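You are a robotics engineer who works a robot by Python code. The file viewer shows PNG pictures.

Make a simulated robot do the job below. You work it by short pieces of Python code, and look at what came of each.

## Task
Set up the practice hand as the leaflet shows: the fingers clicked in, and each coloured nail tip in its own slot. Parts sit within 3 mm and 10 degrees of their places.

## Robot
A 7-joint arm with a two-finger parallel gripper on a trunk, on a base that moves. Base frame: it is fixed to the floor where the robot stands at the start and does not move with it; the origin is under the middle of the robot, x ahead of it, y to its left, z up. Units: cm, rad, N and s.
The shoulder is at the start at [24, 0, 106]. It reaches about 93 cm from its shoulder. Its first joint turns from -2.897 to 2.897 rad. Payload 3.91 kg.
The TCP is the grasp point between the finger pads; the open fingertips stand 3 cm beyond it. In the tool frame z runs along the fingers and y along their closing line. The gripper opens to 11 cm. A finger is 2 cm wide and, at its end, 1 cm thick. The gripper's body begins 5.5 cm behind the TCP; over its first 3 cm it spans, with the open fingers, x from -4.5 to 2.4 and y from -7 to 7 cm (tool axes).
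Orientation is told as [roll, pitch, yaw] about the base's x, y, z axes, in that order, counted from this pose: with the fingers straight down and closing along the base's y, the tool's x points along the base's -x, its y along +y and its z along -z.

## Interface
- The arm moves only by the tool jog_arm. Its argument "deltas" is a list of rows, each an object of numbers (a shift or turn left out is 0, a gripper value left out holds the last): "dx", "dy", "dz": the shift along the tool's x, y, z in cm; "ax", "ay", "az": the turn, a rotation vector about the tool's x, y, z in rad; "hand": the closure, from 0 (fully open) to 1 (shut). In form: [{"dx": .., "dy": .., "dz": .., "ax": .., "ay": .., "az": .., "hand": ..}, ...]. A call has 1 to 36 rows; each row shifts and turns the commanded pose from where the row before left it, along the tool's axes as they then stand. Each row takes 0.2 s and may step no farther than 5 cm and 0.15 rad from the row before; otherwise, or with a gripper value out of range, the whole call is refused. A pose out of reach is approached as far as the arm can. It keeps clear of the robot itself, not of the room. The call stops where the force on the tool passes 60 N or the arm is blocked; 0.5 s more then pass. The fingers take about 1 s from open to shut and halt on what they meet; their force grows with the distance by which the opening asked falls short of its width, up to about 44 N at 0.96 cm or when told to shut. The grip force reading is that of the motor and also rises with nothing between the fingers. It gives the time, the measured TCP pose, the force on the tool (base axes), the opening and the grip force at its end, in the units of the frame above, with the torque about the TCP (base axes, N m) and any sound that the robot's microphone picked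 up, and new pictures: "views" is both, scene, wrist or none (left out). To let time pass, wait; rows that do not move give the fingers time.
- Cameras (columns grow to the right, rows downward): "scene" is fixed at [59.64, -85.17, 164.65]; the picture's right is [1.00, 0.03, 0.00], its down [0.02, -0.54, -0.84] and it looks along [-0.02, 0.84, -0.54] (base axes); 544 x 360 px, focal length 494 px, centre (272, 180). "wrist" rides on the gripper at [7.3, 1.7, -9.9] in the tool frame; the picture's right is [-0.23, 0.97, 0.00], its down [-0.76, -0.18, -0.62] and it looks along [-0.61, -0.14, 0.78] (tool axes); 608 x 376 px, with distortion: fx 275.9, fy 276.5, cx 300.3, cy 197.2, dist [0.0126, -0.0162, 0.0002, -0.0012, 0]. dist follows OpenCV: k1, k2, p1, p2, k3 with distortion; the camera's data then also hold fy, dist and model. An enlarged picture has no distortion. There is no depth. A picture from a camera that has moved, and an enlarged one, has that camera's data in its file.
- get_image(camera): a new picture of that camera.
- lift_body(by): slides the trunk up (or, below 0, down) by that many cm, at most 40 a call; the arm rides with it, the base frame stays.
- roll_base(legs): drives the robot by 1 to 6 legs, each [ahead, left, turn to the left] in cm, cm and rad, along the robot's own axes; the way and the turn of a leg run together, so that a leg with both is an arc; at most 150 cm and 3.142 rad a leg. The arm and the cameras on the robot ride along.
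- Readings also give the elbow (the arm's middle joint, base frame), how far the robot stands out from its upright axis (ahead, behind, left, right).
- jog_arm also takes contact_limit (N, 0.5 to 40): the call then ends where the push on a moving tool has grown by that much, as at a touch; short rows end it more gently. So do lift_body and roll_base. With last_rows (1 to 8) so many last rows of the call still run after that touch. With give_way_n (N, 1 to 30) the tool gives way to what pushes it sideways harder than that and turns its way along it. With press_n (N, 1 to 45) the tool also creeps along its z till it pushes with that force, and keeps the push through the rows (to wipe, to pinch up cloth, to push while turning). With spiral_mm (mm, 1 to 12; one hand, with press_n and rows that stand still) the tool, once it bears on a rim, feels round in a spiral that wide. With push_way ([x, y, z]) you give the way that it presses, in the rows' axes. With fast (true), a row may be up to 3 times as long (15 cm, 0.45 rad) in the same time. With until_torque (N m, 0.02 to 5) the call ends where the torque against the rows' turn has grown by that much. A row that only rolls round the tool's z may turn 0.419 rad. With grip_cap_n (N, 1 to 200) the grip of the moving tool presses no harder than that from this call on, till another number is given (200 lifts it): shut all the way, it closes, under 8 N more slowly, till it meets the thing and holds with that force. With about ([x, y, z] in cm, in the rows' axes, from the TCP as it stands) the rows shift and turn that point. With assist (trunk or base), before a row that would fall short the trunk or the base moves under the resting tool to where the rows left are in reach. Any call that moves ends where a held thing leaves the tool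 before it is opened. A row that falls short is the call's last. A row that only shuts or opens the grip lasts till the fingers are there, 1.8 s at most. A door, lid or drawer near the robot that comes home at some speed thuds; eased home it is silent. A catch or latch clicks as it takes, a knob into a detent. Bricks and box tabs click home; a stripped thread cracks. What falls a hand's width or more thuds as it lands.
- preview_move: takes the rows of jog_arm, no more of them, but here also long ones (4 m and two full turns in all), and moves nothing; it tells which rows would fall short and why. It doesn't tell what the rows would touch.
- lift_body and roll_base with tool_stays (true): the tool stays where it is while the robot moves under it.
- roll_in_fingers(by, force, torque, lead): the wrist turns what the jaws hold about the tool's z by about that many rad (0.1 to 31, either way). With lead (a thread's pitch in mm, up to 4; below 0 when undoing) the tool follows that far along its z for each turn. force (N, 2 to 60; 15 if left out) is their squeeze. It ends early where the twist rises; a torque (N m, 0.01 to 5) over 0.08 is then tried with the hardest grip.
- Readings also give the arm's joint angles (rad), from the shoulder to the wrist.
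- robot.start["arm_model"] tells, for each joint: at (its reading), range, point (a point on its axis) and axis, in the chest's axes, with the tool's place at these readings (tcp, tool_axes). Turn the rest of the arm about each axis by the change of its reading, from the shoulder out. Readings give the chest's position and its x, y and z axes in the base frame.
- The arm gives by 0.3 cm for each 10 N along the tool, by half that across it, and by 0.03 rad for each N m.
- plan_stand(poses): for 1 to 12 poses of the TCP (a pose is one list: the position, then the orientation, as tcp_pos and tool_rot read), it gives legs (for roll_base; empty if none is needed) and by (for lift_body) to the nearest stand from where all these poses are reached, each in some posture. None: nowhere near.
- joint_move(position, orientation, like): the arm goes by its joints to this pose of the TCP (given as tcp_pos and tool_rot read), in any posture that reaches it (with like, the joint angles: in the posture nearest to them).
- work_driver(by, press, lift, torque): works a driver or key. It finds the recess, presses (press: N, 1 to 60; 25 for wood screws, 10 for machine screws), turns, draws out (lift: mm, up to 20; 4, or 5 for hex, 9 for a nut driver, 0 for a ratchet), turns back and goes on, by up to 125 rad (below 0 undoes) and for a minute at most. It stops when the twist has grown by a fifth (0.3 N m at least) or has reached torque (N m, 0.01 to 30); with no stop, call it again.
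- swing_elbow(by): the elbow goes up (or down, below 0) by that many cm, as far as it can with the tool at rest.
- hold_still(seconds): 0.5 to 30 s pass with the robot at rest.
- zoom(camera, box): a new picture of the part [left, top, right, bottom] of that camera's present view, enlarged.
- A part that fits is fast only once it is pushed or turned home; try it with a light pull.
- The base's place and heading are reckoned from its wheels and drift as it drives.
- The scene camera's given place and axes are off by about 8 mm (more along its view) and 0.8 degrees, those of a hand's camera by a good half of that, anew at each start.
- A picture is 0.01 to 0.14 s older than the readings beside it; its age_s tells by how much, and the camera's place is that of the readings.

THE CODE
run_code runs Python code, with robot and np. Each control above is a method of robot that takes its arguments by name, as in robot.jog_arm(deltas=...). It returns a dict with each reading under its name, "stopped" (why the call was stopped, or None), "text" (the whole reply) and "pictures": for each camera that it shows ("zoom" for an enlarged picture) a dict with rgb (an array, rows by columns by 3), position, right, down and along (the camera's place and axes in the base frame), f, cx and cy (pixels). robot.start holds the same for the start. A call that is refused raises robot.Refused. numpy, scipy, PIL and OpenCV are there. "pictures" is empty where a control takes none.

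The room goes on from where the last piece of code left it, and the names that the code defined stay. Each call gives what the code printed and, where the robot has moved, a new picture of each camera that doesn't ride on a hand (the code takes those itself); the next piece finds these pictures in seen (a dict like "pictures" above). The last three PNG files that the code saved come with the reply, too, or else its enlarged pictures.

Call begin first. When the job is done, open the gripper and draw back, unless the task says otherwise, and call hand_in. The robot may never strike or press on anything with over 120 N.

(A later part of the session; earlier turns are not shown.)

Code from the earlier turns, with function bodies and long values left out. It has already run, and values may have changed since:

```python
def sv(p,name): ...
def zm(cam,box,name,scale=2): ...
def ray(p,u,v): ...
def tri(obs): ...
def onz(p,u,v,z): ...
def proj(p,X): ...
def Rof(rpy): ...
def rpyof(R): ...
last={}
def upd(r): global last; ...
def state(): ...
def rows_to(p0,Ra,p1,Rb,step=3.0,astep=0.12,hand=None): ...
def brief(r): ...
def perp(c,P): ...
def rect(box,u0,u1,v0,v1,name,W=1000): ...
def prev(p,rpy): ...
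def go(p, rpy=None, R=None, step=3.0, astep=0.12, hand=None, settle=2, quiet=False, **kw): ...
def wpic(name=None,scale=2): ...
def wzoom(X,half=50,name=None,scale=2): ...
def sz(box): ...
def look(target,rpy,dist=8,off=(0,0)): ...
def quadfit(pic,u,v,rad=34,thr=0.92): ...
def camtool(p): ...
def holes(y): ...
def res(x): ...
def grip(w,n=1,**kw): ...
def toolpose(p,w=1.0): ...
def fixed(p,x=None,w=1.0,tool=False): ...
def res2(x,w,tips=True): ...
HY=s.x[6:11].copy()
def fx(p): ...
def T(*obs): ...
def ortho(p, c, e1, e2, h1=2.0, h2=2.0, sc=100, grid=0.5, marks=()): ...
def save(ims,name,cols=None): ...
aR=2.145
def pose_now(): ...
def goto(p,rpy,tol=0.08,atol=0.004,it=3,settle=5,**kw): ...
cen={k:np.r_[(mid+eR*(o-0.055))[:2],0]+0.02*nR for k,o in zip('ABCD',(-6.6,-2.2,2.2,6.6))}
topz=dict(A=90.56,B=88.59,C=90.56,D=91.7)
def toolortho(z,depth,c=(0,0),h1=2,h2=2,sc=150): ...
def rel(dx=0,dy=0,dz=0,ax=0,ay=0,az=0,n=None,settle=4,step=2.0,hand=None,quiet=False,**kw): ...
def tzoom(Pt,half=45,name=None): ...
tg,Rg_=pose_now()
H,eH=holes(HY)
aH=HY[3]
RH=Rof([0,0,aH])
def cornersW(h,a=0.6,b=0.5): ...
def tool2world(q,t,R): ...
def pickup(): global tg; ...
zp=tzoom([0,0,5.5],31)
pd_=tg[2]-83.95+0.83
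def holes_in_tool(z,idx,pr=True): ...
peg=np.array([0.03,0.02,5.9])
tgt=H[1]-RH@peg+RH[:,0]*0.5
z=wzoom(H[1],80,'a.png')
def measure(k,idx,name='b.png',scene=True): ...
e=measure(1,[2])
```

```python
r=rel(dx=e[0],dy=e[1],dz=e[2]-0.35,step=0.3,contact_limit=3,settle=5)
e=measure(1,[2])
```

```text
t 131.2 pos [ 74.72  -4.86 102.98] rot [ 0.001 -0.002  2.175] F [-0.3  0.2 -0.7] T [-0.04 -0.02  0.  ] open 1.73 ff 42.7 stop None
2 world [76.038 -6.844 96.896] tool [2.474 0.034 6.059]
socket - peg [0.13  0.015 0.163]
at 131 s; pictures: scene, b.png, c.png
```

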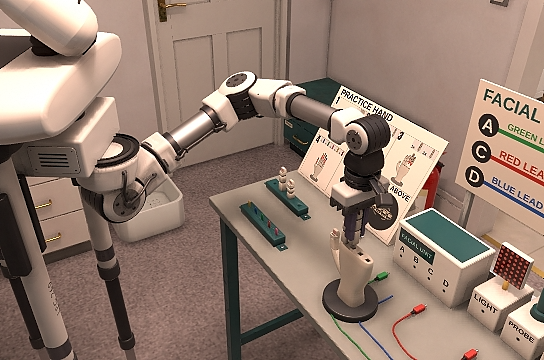

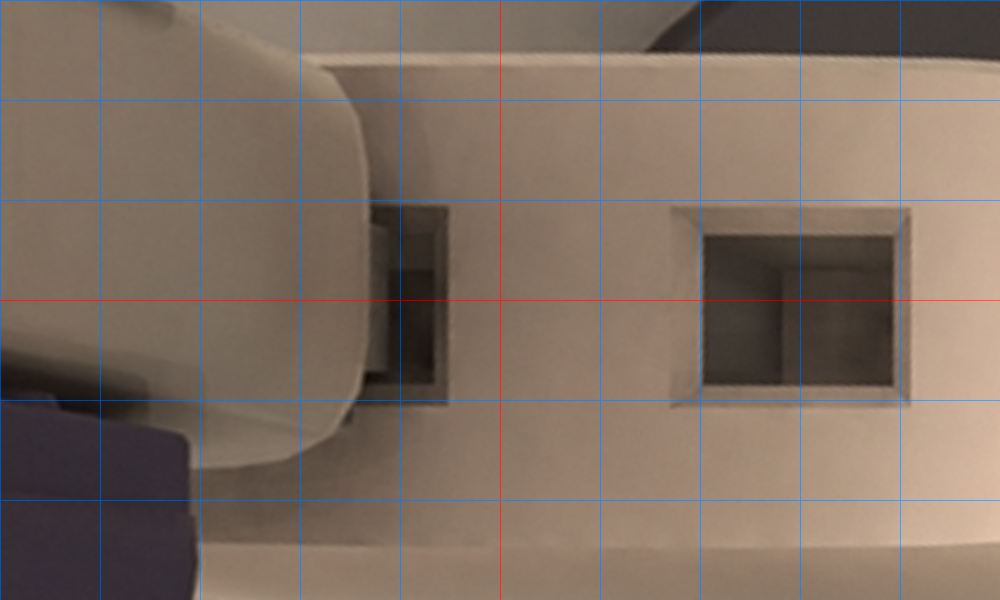

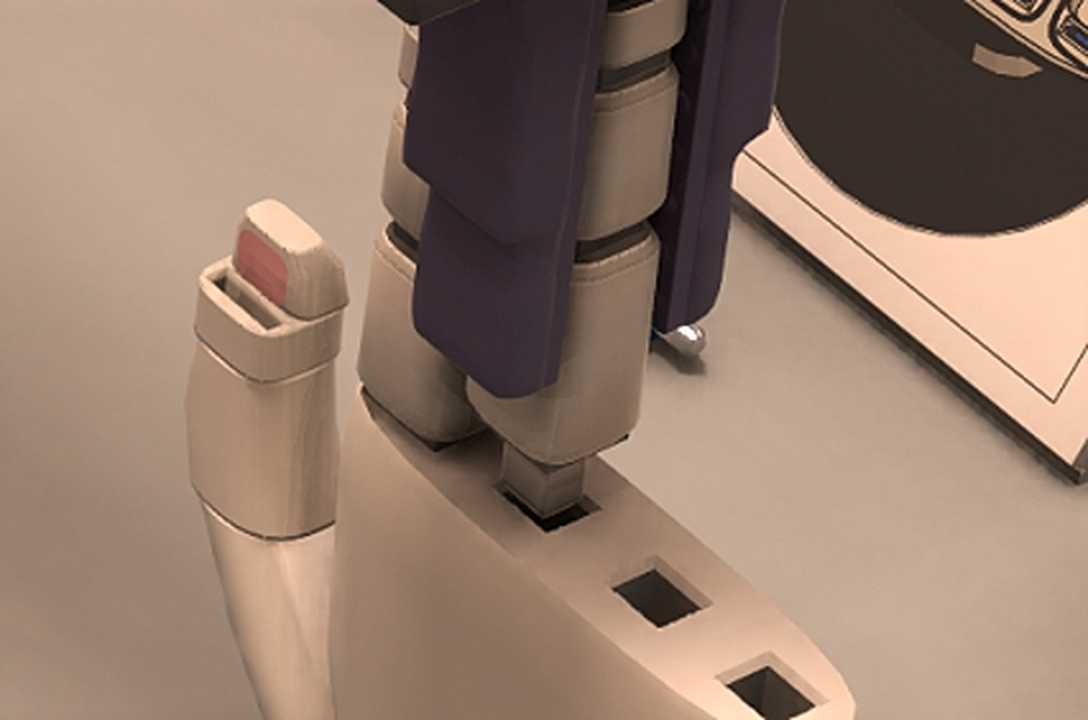

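```python
r=rel(dx=0.07,dy=0.01,n=1,settle=3,contact_limit=4)
r=rel(dz=1.65,step=0.15,contact_limit=5,settle=3)
p=zm('scene',[328,215,378,262],'c.png')
```

```text
t 132.2 pos [ 74.73  -4.88 102.92] rot [ 0.001 -0.002  2.175] F [ 0.7  1.3 -0.9] T [ 0.    0.   -0.01] open 1.73 ff 43.1 stop None
t 134.8 pos [ 74.68  -4.92 101.7 ] rot [0.    0.    2.175] F [0.4 0.  0.6] T [-0.03 -0.05 -0.02] open 1.73 ff 43.1 stop stopped in row 10: the force on the tool changed by as much as was asked; the commanded pose now lies on the row's line, as far along as the tool got
['heard: snap']
at 135 s; pictures: scene, c.png
```

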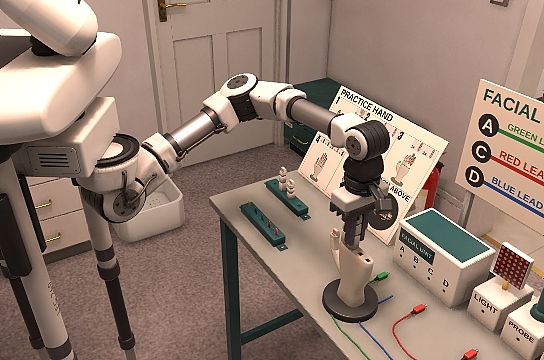

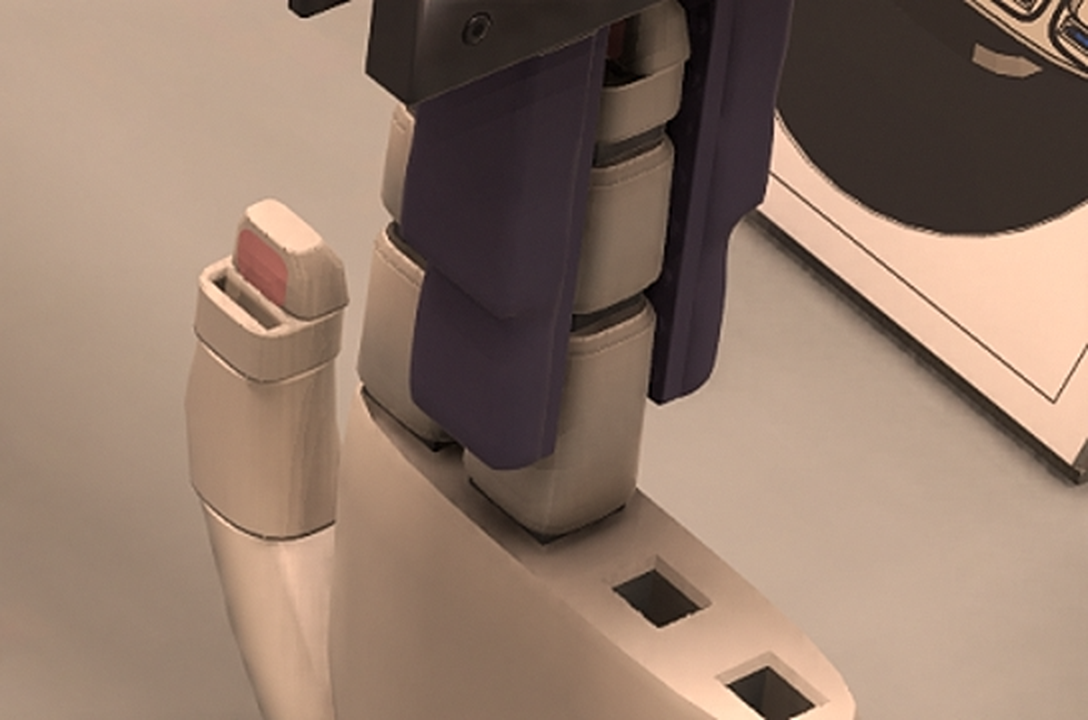

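```python
def finish_finger():
    z_=last['tcp_pos'][2]
    r=rel(dz=-0.5,step=0.05,contact_limit=2.5,settle=3)
    print('pull moved',r['tcp_pos'][2]-z_)
    if not r['stopped']: print('NOT HELD');return False
    r=grip(4.5,2);brief(r)
    r=rel(dz=-(111.5-r['tcp_pos'][2]),step=1,contact_limit=6)
    return not r['stopped']
def over(k):
    r=go([*cen[k][:2],111.5],[0,0,aR],settle=1)
    r=go([*cen[k][:2],98],[0,0,aR],settle=3)
    r=go([*cen[k][:2],topz[k]+5.5],[0,0,aR],settle=5,step=0.5)
    z=wzoom([*cen[k][:2],topz[k]],35)
    t,R=toolpose(z,0.65);print(t)
    save([toolortho(z,t[2]-topz[k])],'c.png')
if finish_finger():
    z=wzoom(H[1]+[0,0,3],100,'a.png')
    over('C')
```

```text
t 136.0 pos [ 74.68  -4.92 101.7 ] rot [ 0.001 -0.001  2.175] F [0.  0.3 0.3] T [-0.01 -0.03 -0.02] open 1.73 ff 43.2 stop stopped in row 3: the force on the tool changed by as much as was asked; the commanded pose now lies on the row's line, as far along as the tool got
pull moved 0.0
t 137.1 pos [ 74.6   -4.84 101.76] rot [ 0.001 -0.001  2.175] F [ 0.8 -0.5 -0.7] T [ 0.   -0.01 -0.03] open 4.53 ff 0.0 stop None
t 142.0 pos [ 74.69  -4.81 111.59] rot [ 0.001 -0.001  2.175] F [-0.1 -0.3 -0.1] T [ 0.   -0.01  0.01] open 4.53 ff 0.0 stop None
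t 145.5 pos [ 59.26  35.28 111.26] rot [-0.006  0.     2.148] F [ 0.2 -0.3  0.4] T [0.02 0.02 0.01] open 4.53 ff 0.0 stop None
t 147.2 pos [59.62 35.41 98.22] rot [ 0.005 -0.006  2.15 ] F [0.3 0.  0.5] T [ 0.01 -0.02 -0.02] open 4.53 ff 0.1 stop None
t 149.3 pos [59.44 35.58 95.97] rot [0.001 0.005 2.139] F [ 0.1 -1.   0.7] T [0.03 0.   0.  ] open 4.53 ff 0.2 stop None
[59.535 35.683 95.959]
at 149 s; pictures: scene, a.png, c.png
```

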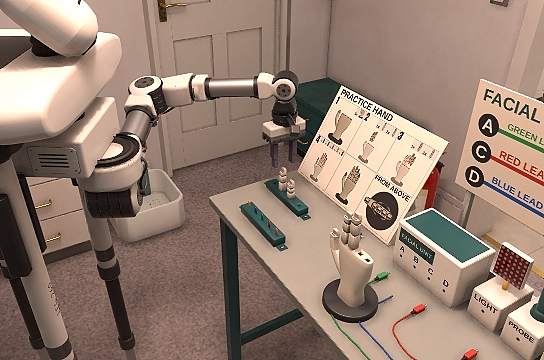

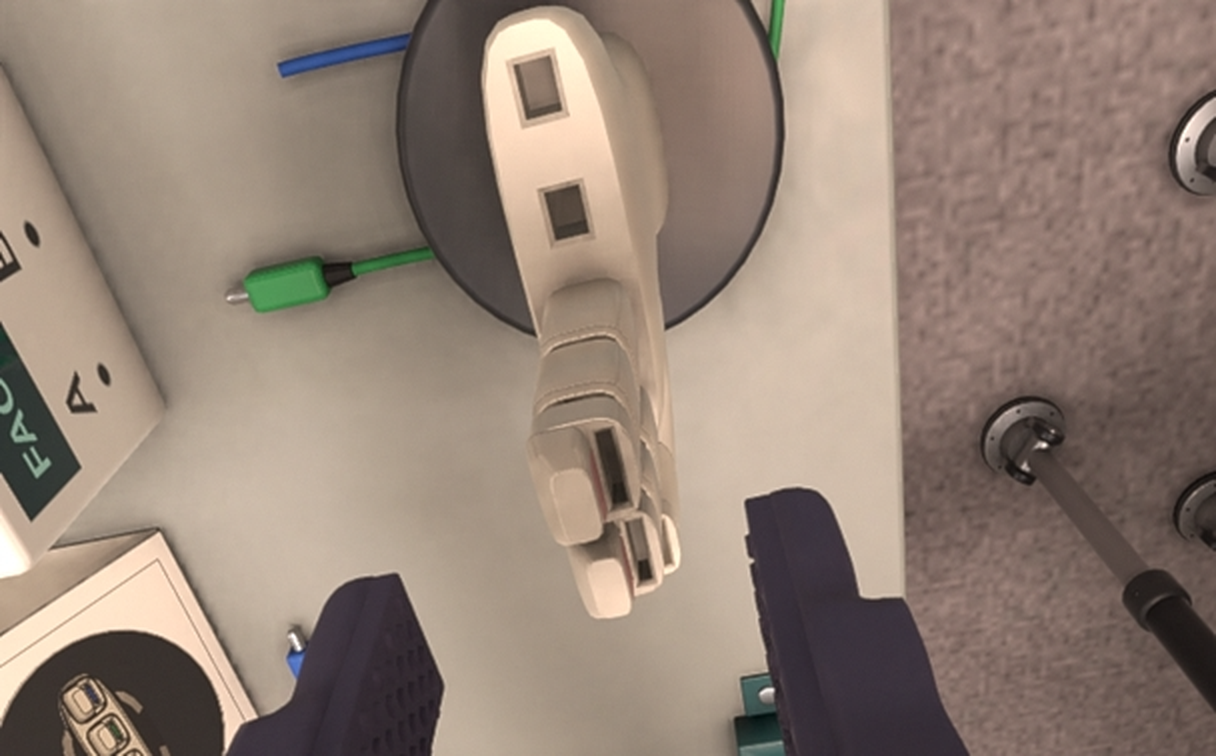

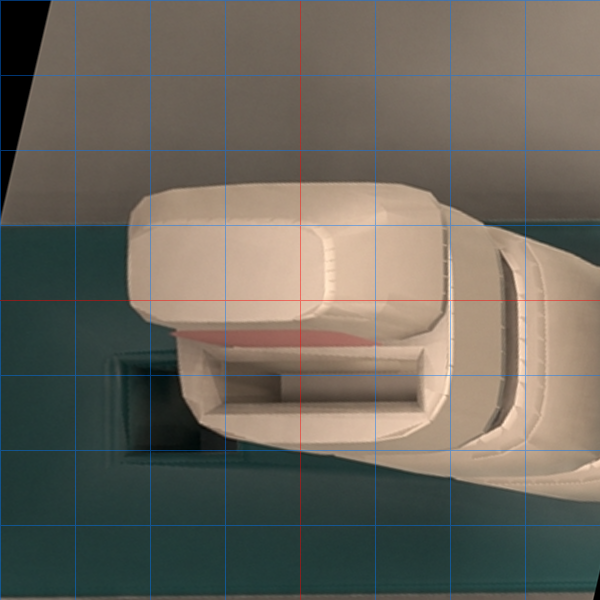

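```python
r=rel(dx=0.1,dy=0.03,dz=7.1,contact_limit=6)
t,R=pose_now();print(t,rpyof(R))
z0=tzoom([0,0,1],90)
save([toolortho(z0,t[2]-90.56),toolortho(z0,t[2]-84.1)],'a.png')
if not r['stopped']:
    r=pickup()
    zp=tzoom([0,0,5.5],31)
    pd_=tg[2]-83.95+0.9;print('peg depth',pd_)
    save([toolortho(zp,pd_,h1=1.5,h2=1.5,sc=200)],'b.png')
```

```text
t 153.2 pos [59.45 35.51 88.8 ] rot [0.001 0.005 2.139] F [ 0.6 -0.6  0.4] T [0.02 0.   0.  ] open 4.53 ff 0.0 stop None
[59.56  35.498 88.891] [0.002 0.005 2.138]
t 156.2 pos [59.45 35.51 88.81] rot [0.001 0.005 2.139] F [ 0.9 -0.1 -0.3] T [-0.03  0.    0.  ] open 1.74 ff 11.9 stop None
t 157.0 pos [59.45 35.51 88.81] rot [0.001 0.005 2.139] F [-1.7  0.1  0.3] T [-0.01 -0.02  0.04] open 1.7 ff 43.5 stop None
[0.06, -0.06, -0.11]
[59.561 35.498 88.895] [0.001 0.005 2.138]
t 159.2 pos [59.63 35.46 91.96] rot [0.001 0.005 2.139] F [-0.2  0.3  0.4] T [0.03 0.03 0.  ] open 1.7 ff 43.9 stop None
t 160.9 pos [59.56 35.42 99.82] rot [0.001 0.005 2.139] F [ 0.9 -0.1 -0.8] T [-0.01 -0.02 -0.01] open 1.7 ff 43.8 stop None
peg depth 5.845025387827315
at 161 s; pictures: scene, a.png, b.png
```

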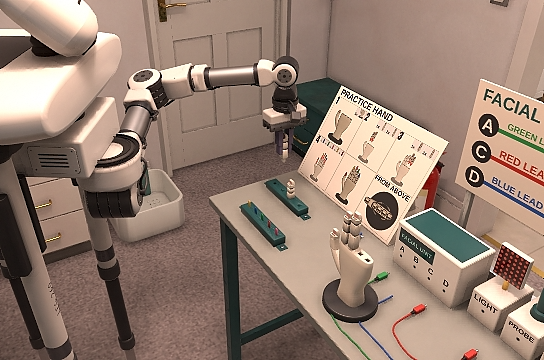

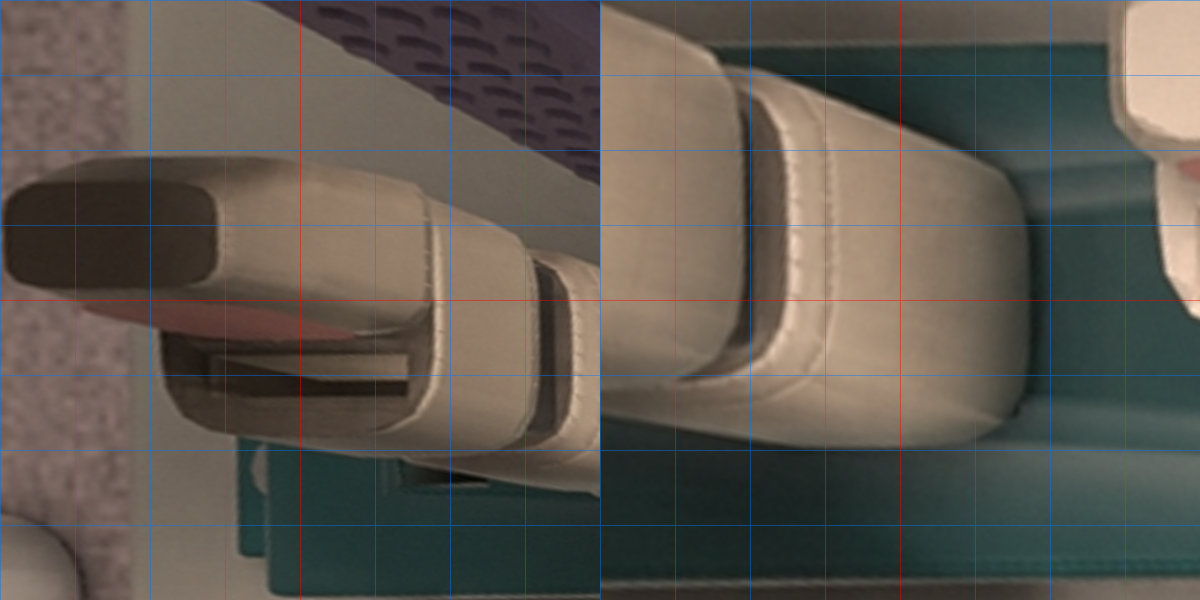

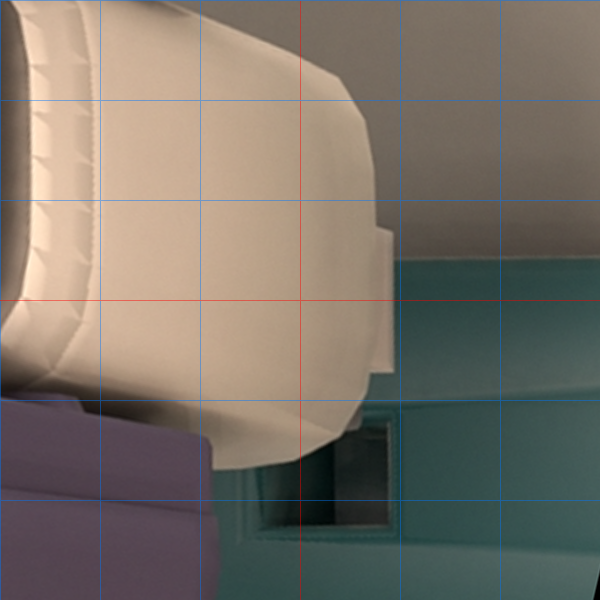

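```python
peg=np.array([0.04,0.02,5.8])
def approach(k,idx):
    p_=last['tcp_pos']
    r=go([p_[0],p_[1],115],[0,0,aH],settle=1)
    tgt=H[k]-RH@peg+RH[:,0]*0.5
    r=go([tgt[0],tgt[1],115],[0,0,aH],settle=3)
    r=go([tgt[0],tgt[1],113.5],[0,0,aH],settle=5,step=0.5)
    z=wzoom(H[k],80,'a.png')
    o=holes_in_tool(z,idx)
    return o
o=approach(2,[2,3])
e=o[2]-peg;print(e)
if abs(e[0]+0.5)<0.5 and abs(e[1])<0.5:
    r=rel(dx=e[0]+0.25,dy=e[1],dz=e[2]-1.2,step=0.5,contact_limit=3,settle=5)
    e=measure(2,[3])
```

```text
t 162.6 pos [ 59.44  35.44 115.34] rot [-0.004  0.004  2.176] F [-0.2 -0.2  0.3] T [ 0.02 -0.01  0.01] open 1.7 ff 44.1 stop None
t 166.4 pos [ 76.3   -7.16 114.65] rot [-0.002  0.     2.176] F [ 0.2 -0.5 -1.3] T [-0.03  0.   -0.02] open 1.7 ff 44.1 stop None
t 168.1 pos [ 76.31  -7.23 113.56] rot [-0.002 -0.002  2.176] F [ 0.6 -0.5 -0.4] T [ 0.   -0.02  0.03] open 1.7 ff 43.8 stop None
2 world [76.04  -6.833 96.896] tool [-0.494  0.12  16.635]
3 world [77.346 -8.722 96.896] tool [ 1.803  0.121 16.631]
[-0.534  0.1   10.835]
t 173.3 pos [ 76.12  -6.95 103.85] rot [-0.002 -0.002  2.176] F [ 0.4  1.3 -0.3] T [0.06 0.02 0.  ] open 1.7 ff 43.7 stop None
3 world [77.346 -8.599 96.896] tool [ 2.072 -0.066  7.01 ]
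socket - peg [-0.282 -0.085  1.215]
at 173 s; pictures: scene, a.png, b.png, c.png
```

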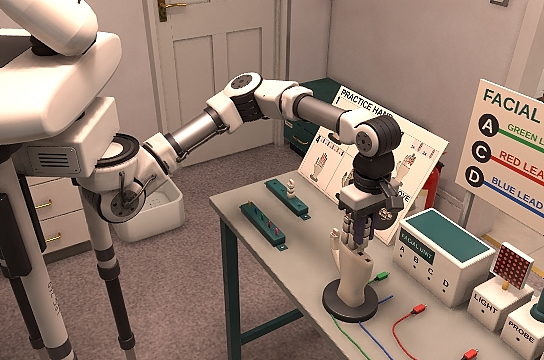

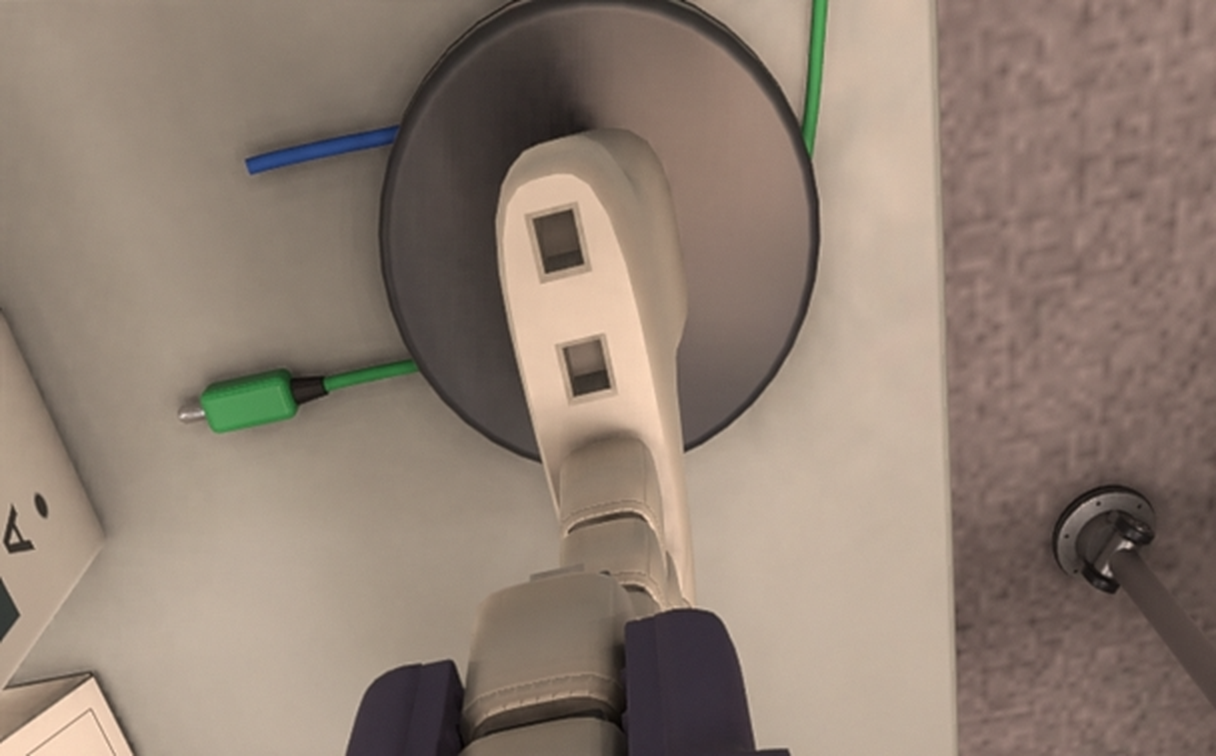

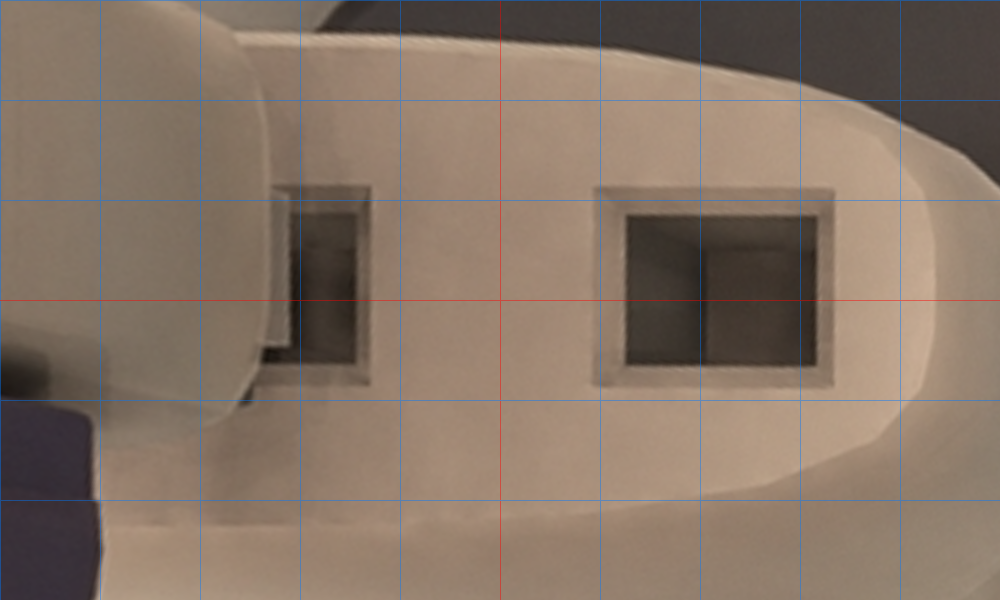

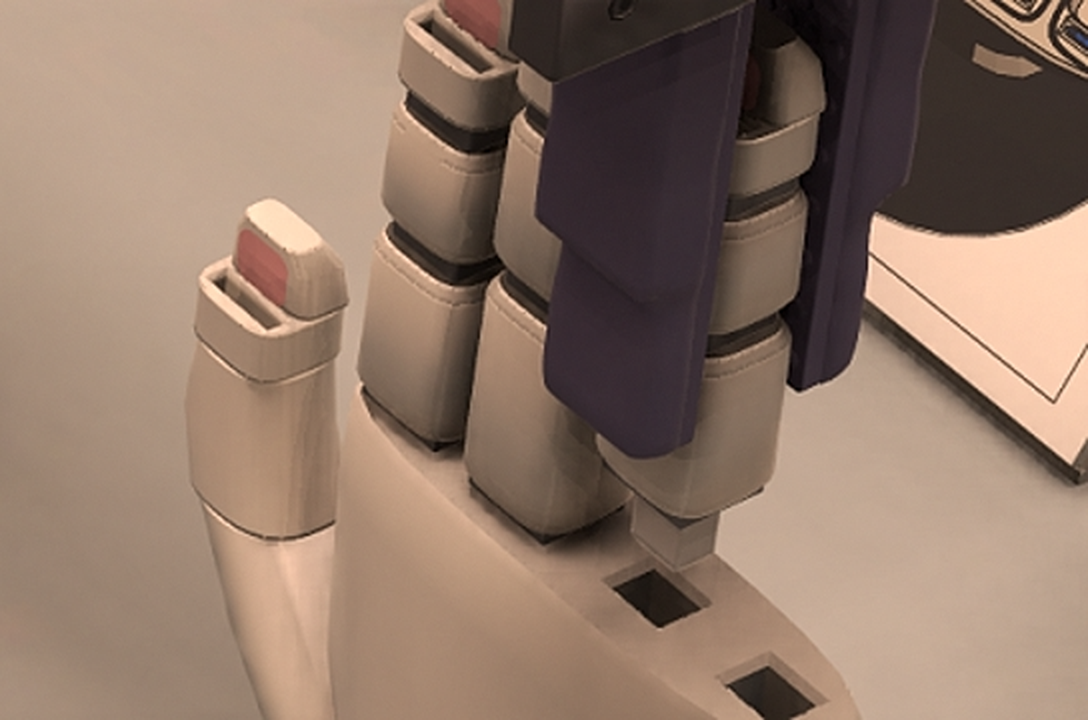

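```python
r=rel(dx=e[0],dy=e[1],dz=e[2]-0.4,step=0.3,contact_limit=3,settle=5)
e=measure(2,[3],scene=False)
if np.abs(e[:2]).max()>0.06:
    r=rel(dx=e[0]*0.8,dy=e[1]*0.8,n=1,settle=4,contact_limit=4)
    e=measure(2,[3],scene=False)
if np.abs(e[:2]).max()<0.11:
    r=rel(dx=e[0]*0.5,dy=e[1]*0.5,n=1,settle=1,contact_limit=4)
    r=rel(dz=1.9,step=0.15,contact_limit=5,settle=3)
p=zm('scene',[328,215,378,262],'c.png')
```

```text
t 175.1 pos [ 75.96  -6.8  103.01] rot [-0.002 -0.002  2.176] F [0.8 0.  0. ] T [-0.01  0.02 -0.01] open 1.7 ff 43.5 stop None
3 world [77.298 -8.73  96.896] tool [ 2.354 -0.019  6.141]
socket - peg [ 0.    -0.039  0.345]
t 175.7 pos [ 76.01  -6.8  103.02] rot [-0.002 -0.002  2.176] F [-0.6 -0.1 -0.1] T [ 0.   -0.01  0.  ] open 1.7 ff 44.4 stop None
t 178.8 pos [ 75.99  -6.73 101.77] rot [-0.001  0.004  2.178] F [-0.8  0.3  0.5] T [-0.17 -0.07  0.02] open 1.7 ff 44.0 stop stopped in row 13: the force on the tool changed by as much as was asked; the commanded pose now lies on the row's line, as far along as the tool got
['heard: snap']
at 179 s; pictures: scene, b.png, c.png
```

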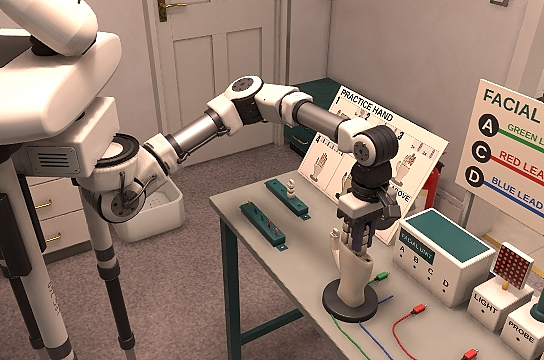

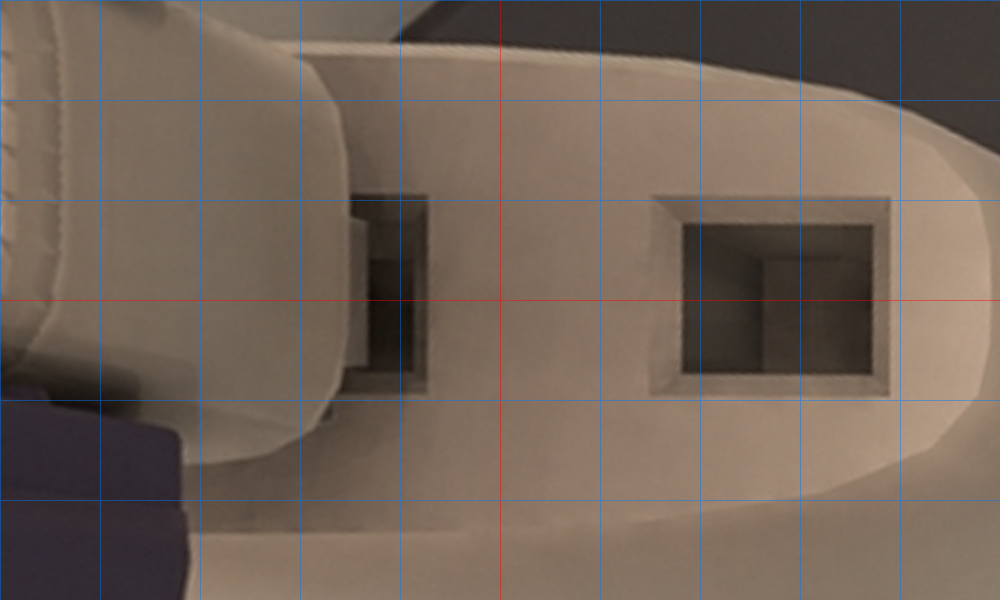

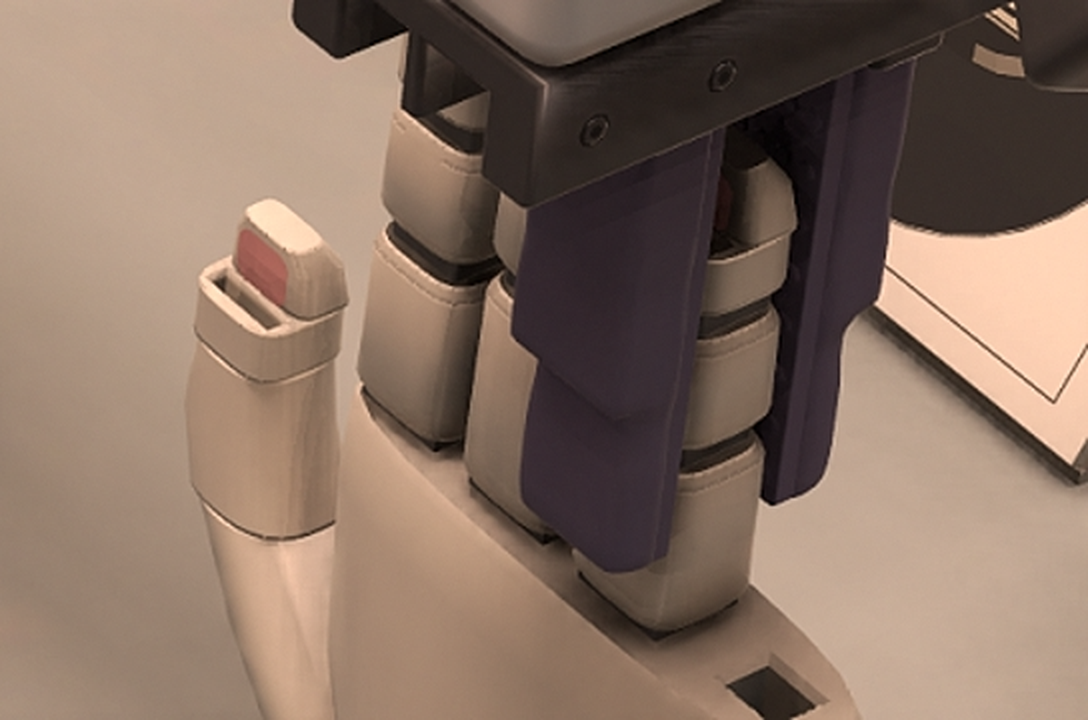

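```python
if finish_finger():
    z=wzoom(H[2]+[0,0,3],100,'a.png')
    over('B')
```

```text
t 179.7 pos [ 75.99  -6.73 101.77] rot [-0.001  0.004  2.178] F [-1.3  0.8 -0.2] T [-0.31 -0.11 -0.02] open 1.7 ff 44.3 stop stopped in row 2: the force on the tool changed by as much as was asked; the commanded pose now lies on the row's line, as far along as the tool got
pull moved 0.0
t 181.0 pos [ 76.12  -6.73 101.69] rot [ 0.004 -0.006  2.177] F [ 0.1  0.7 -0.6] T [-0.03 -0.05  0.01] open 4.52 ff 0.0 stop None
t 185.9 pos [ 76.11  -6.79 111.47] rot [ 0.004 -0.006  2.177] F [0.9 0.7 0.3] T [-0.04  0.   -0.01] open 4.52 ff 0.0 stop None
t 189.4 pos [ 62.    31.82 111.22] rot [0.    0.002 2.149] F [-0.4 -0.5  0.6] T [-0.04 -0.04  0.  ] open 4.52 ff 0.0 stop None
t 191.0 pos [61.92 31.83 98.16] rot [0.    0.002 2.14 ] F [ 0.2 -0.3  0.1] T [-0.01 -0.01  0.01] open 4.52 ff 0.0 stop None
t 193.9 pos [61.87 31.68 94.08] rot [0.    0.002 2.14 ] F [-0.2  0.5  0.7] T [0.   0.01 0.02] open 4.52 ff 0.0 stop None
[61.874 31.708 94.098]
at 194 s; pictures: scene, a.png, c.png
```

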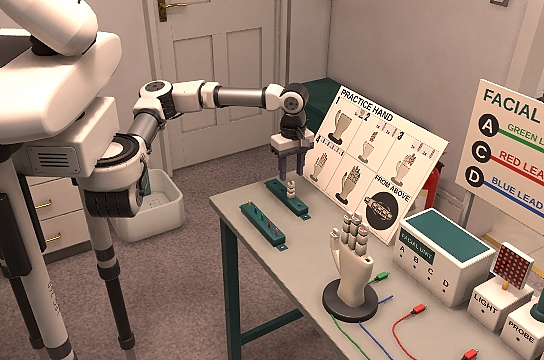

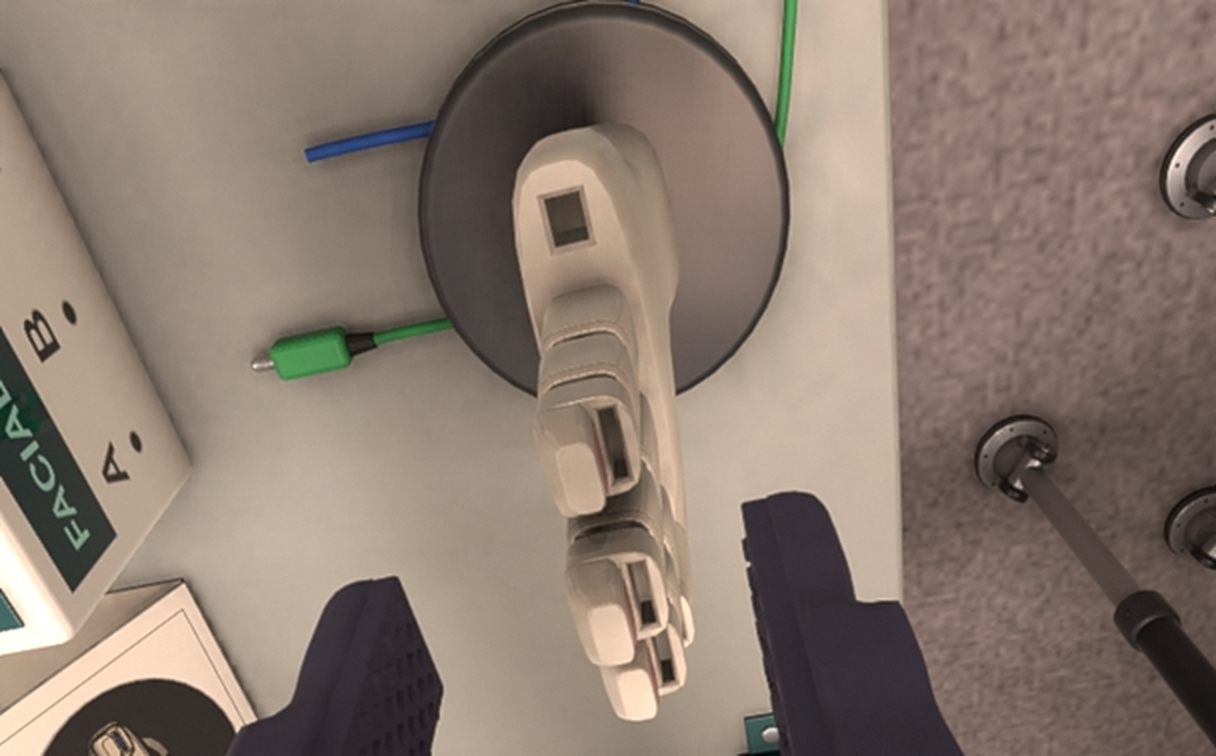

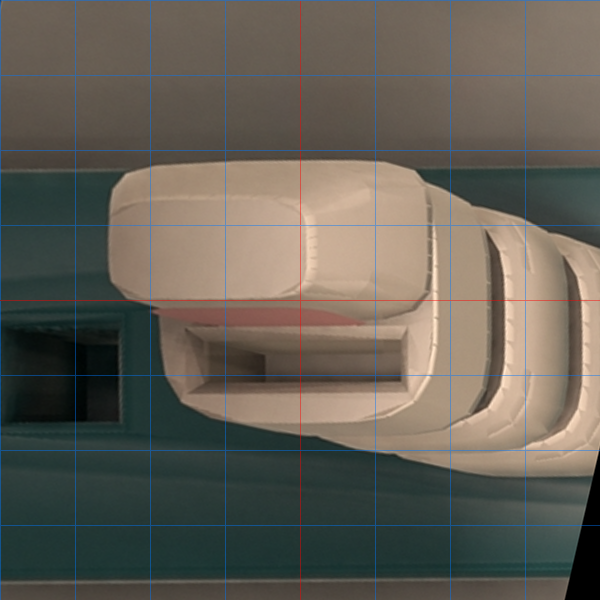

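```python
r=rel(dx=0.0,dy=-0.1,dz=5.5,contact_limit=6)
t,R=pose_now();print(t,rpyof(R))
z0=tzoom([0,0,1],90)
save([toolortho(z0,t[2]-88.59),toolortho(z0,t[2]-84.1)],'a.png')
if not r['stopped']:
    r=pickup()
    zp=tzoom([0,0,5.5],31)
    pd_=tg[2]-83.95+0.88;print('peg depth',pd_)
    save([toolortho(zp,pd_,h1=1.5,h2=1.5,sc=200)],'b.png')
```

```text
t 197.1 pos [61.76 31.7  88.78] rot [-0.002  0.001  2.149] F [-0.6 -0.5  0.1] T [0.02 0.02 0.  ] open 4.52 ff 0.0 stop None
[61.813 31.756 88.785] [-0.002  0.001  2.149]
t 200.1 pos [61.76 31.71 88.79] rot [-0.002  0.001  2.149] F [ 0.9 -0.3 -0.2] T [ 0.01  0.01 -0.03] open 1.74 ff 12.1 stop None
t 200.9 pos [61.76 31.71 88.79] rot [-0.002  0.001  2.149] F [-0.5 -0.3 -0.1] T [0.01 0.02 0.  ] open 1.68 ff 43.7 stop None
[-0.08, 0.05, -0.1]
[61.813 31.76  88.795] [-0.002  0.001  2.149]
t 203.1 pos [61.96 31.93 91.65] rot [-0.002  0.001  2.149] F [ 0.5  0.3 -0.1] T [-0.04  0.03 -0.02] open 1.68 ff 44.0 stop None
t 204.8 pos [61.96 31.74 99.59] rot [-0.002  0.001  2.149] F [-0.4 -0.3 -0.8] T [0.02 0.   0.04] open 1.68 ff 43.6 stop None
peg depth 5.7247302479373205
at 205 s; pictures: scene, a.png, b.png
```

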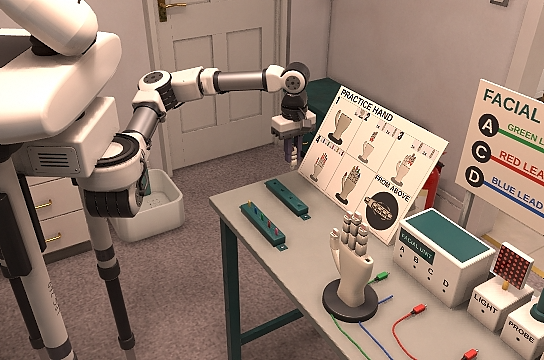

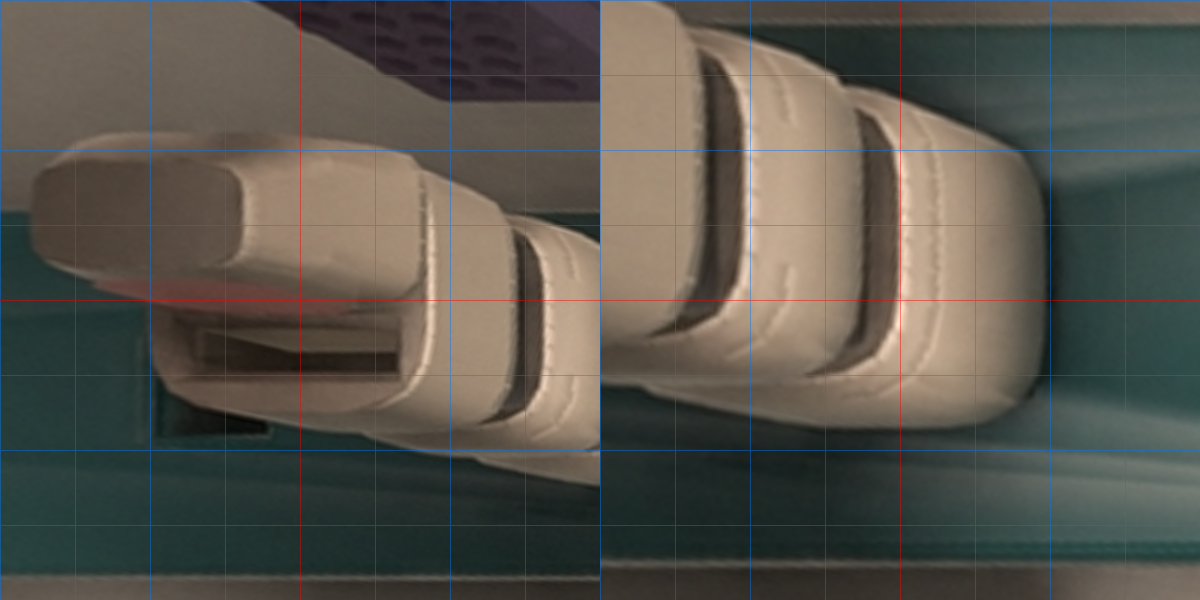

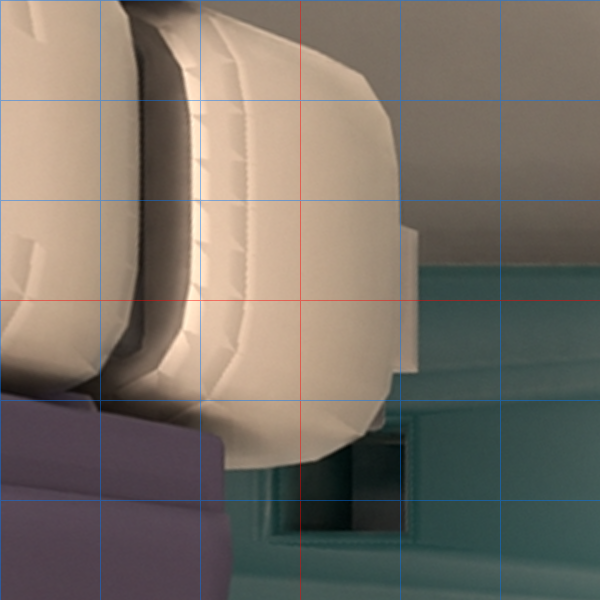

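```python
peg=np.array([0.14,0.01,5.72])
o=approach(3,[3])
e=o[3]-peg;print(e)
if abs(e[0]+0.5)<0.5 and abs(e[1])<0.5:
    r=rel(dx=e[0]+0.25,dy=e[1],dz=e[2]-1.2,step=0.5,contact_limit=3,settle=5)
    z=wzoom(H[3],45);t,R=toolpose(z,0.65);print(t[2]-HY[2])
    save([toolortho(z,t[2]-HY[2],c=(0,0),h1=1.5,h2=1.5,sc=200)],'b.png')
    p=zm('scene',[335,225,385,272],'c.png')
```

```text
t 206.8 pos [ 61.88  31.83 115.07] rot [-0.003  0.002  2.175] F [0.6 0.9 0.1] T [-0.04 -0.01  0.02] open 1.68 ff 44.0 stop None
t 210.4 pos [ 77.49  -8.98 114.88] rot [0.001 0.001 2.177] F [ 1.  -0.1 -0.3] T [-0.03  0.01  0.01] open 1.68 ff 43.9 stop None
t 212.1 pos [ 77.61  -8.93 113.55] rot [0.001 0.001 2.177] F [-0.7  0.7  0.1] T [ 0.   -0.01  0.  ] open 1.68 ff 43.9 stop None
3 world [77.223 -8.73  96.896] tool [-0.422  0.093 16.569]
[-0.562  0.083 10.849]
t 217.3 pos [ 77.46  -8.72 103.92] rot [0.001 0.001 2.177] F [ 0.1 -0.3  0. ] T [-0.03 -0.01 -0.01] open 1.65 ff 44.0 stop None
6.9615465472670905
at 217 s; pictures: scene, a.png, b.png, c.png
```

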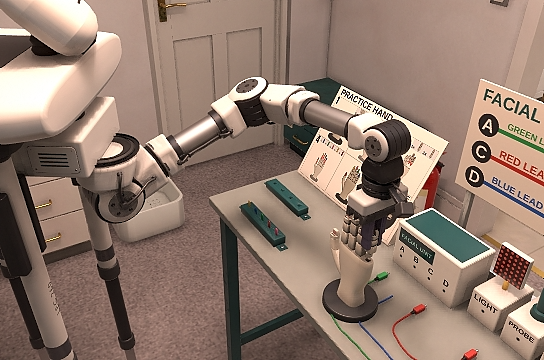

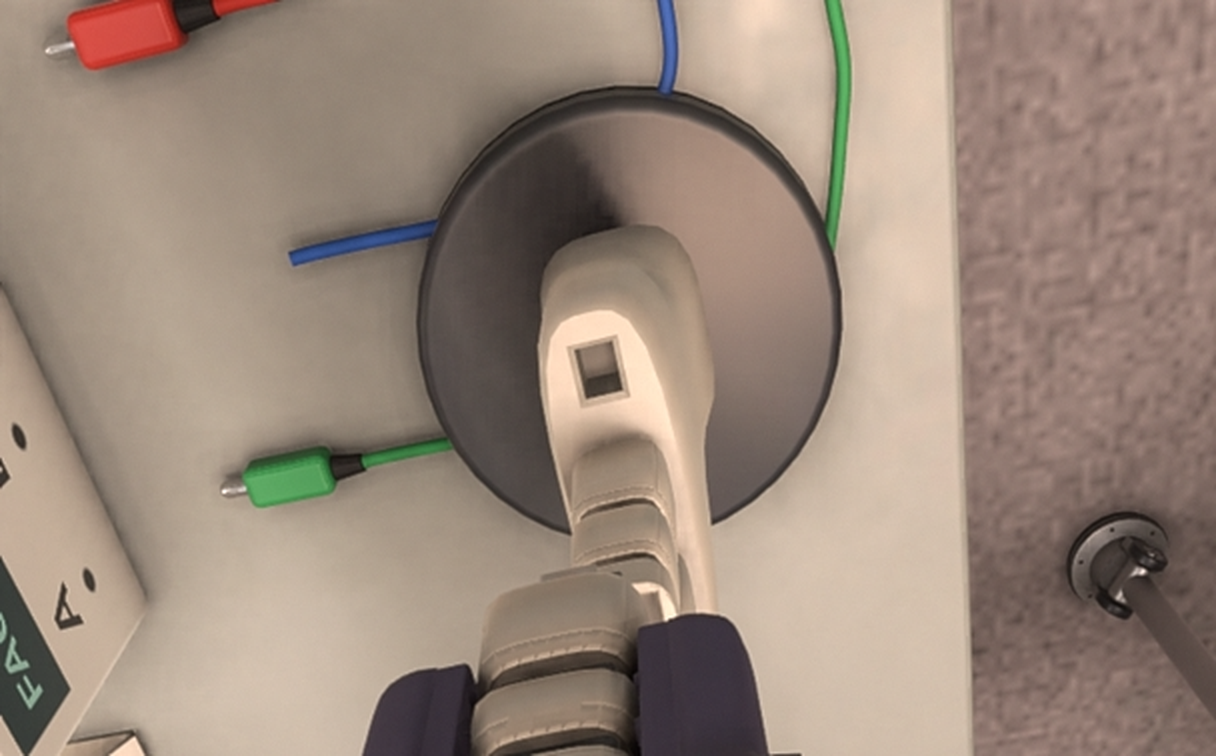

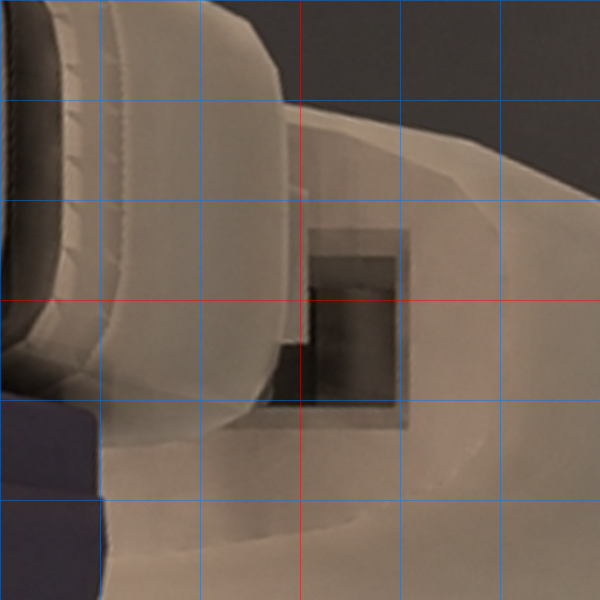

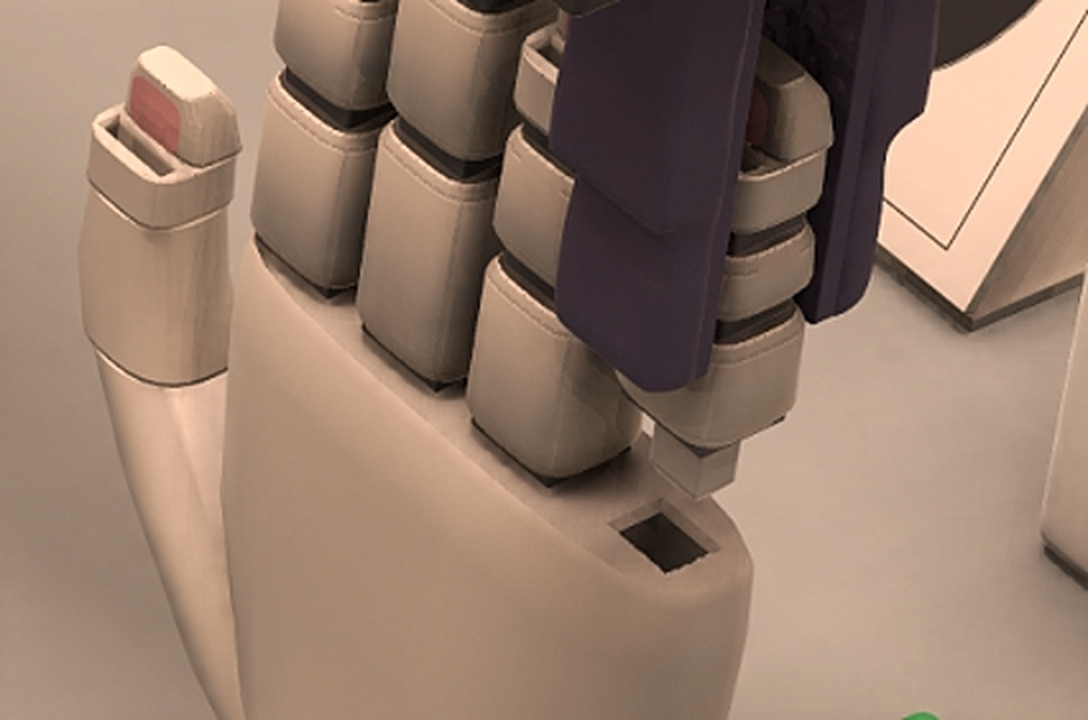

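```python
r=rel(dx=-0.195,dy=0.135,dz=0.85,step=0.3,contact_limit=3,settle=5)
z=wzoom(H[3],45);t,R=toolpose(z,0.65);print(t[2]-HY[2])
save([toolortho(z,t[2]-HY[2],c=(0,0),h1=1.5,h2=1.5,sc=200)],'b.png')
p=zm('scene',[335,225,385,272],'c.png')
```

```text
t 219.1 pos [ 77.28  -8.48 102.97] rot [0.001 0.001 2.177] F [0.5 0.2 0.6] T [-0.04  0.04  0.02] open 1.65 ff 43.5 stop None
6.092174734082562
at 219 s; pictures: scene, b.png, c.png
```

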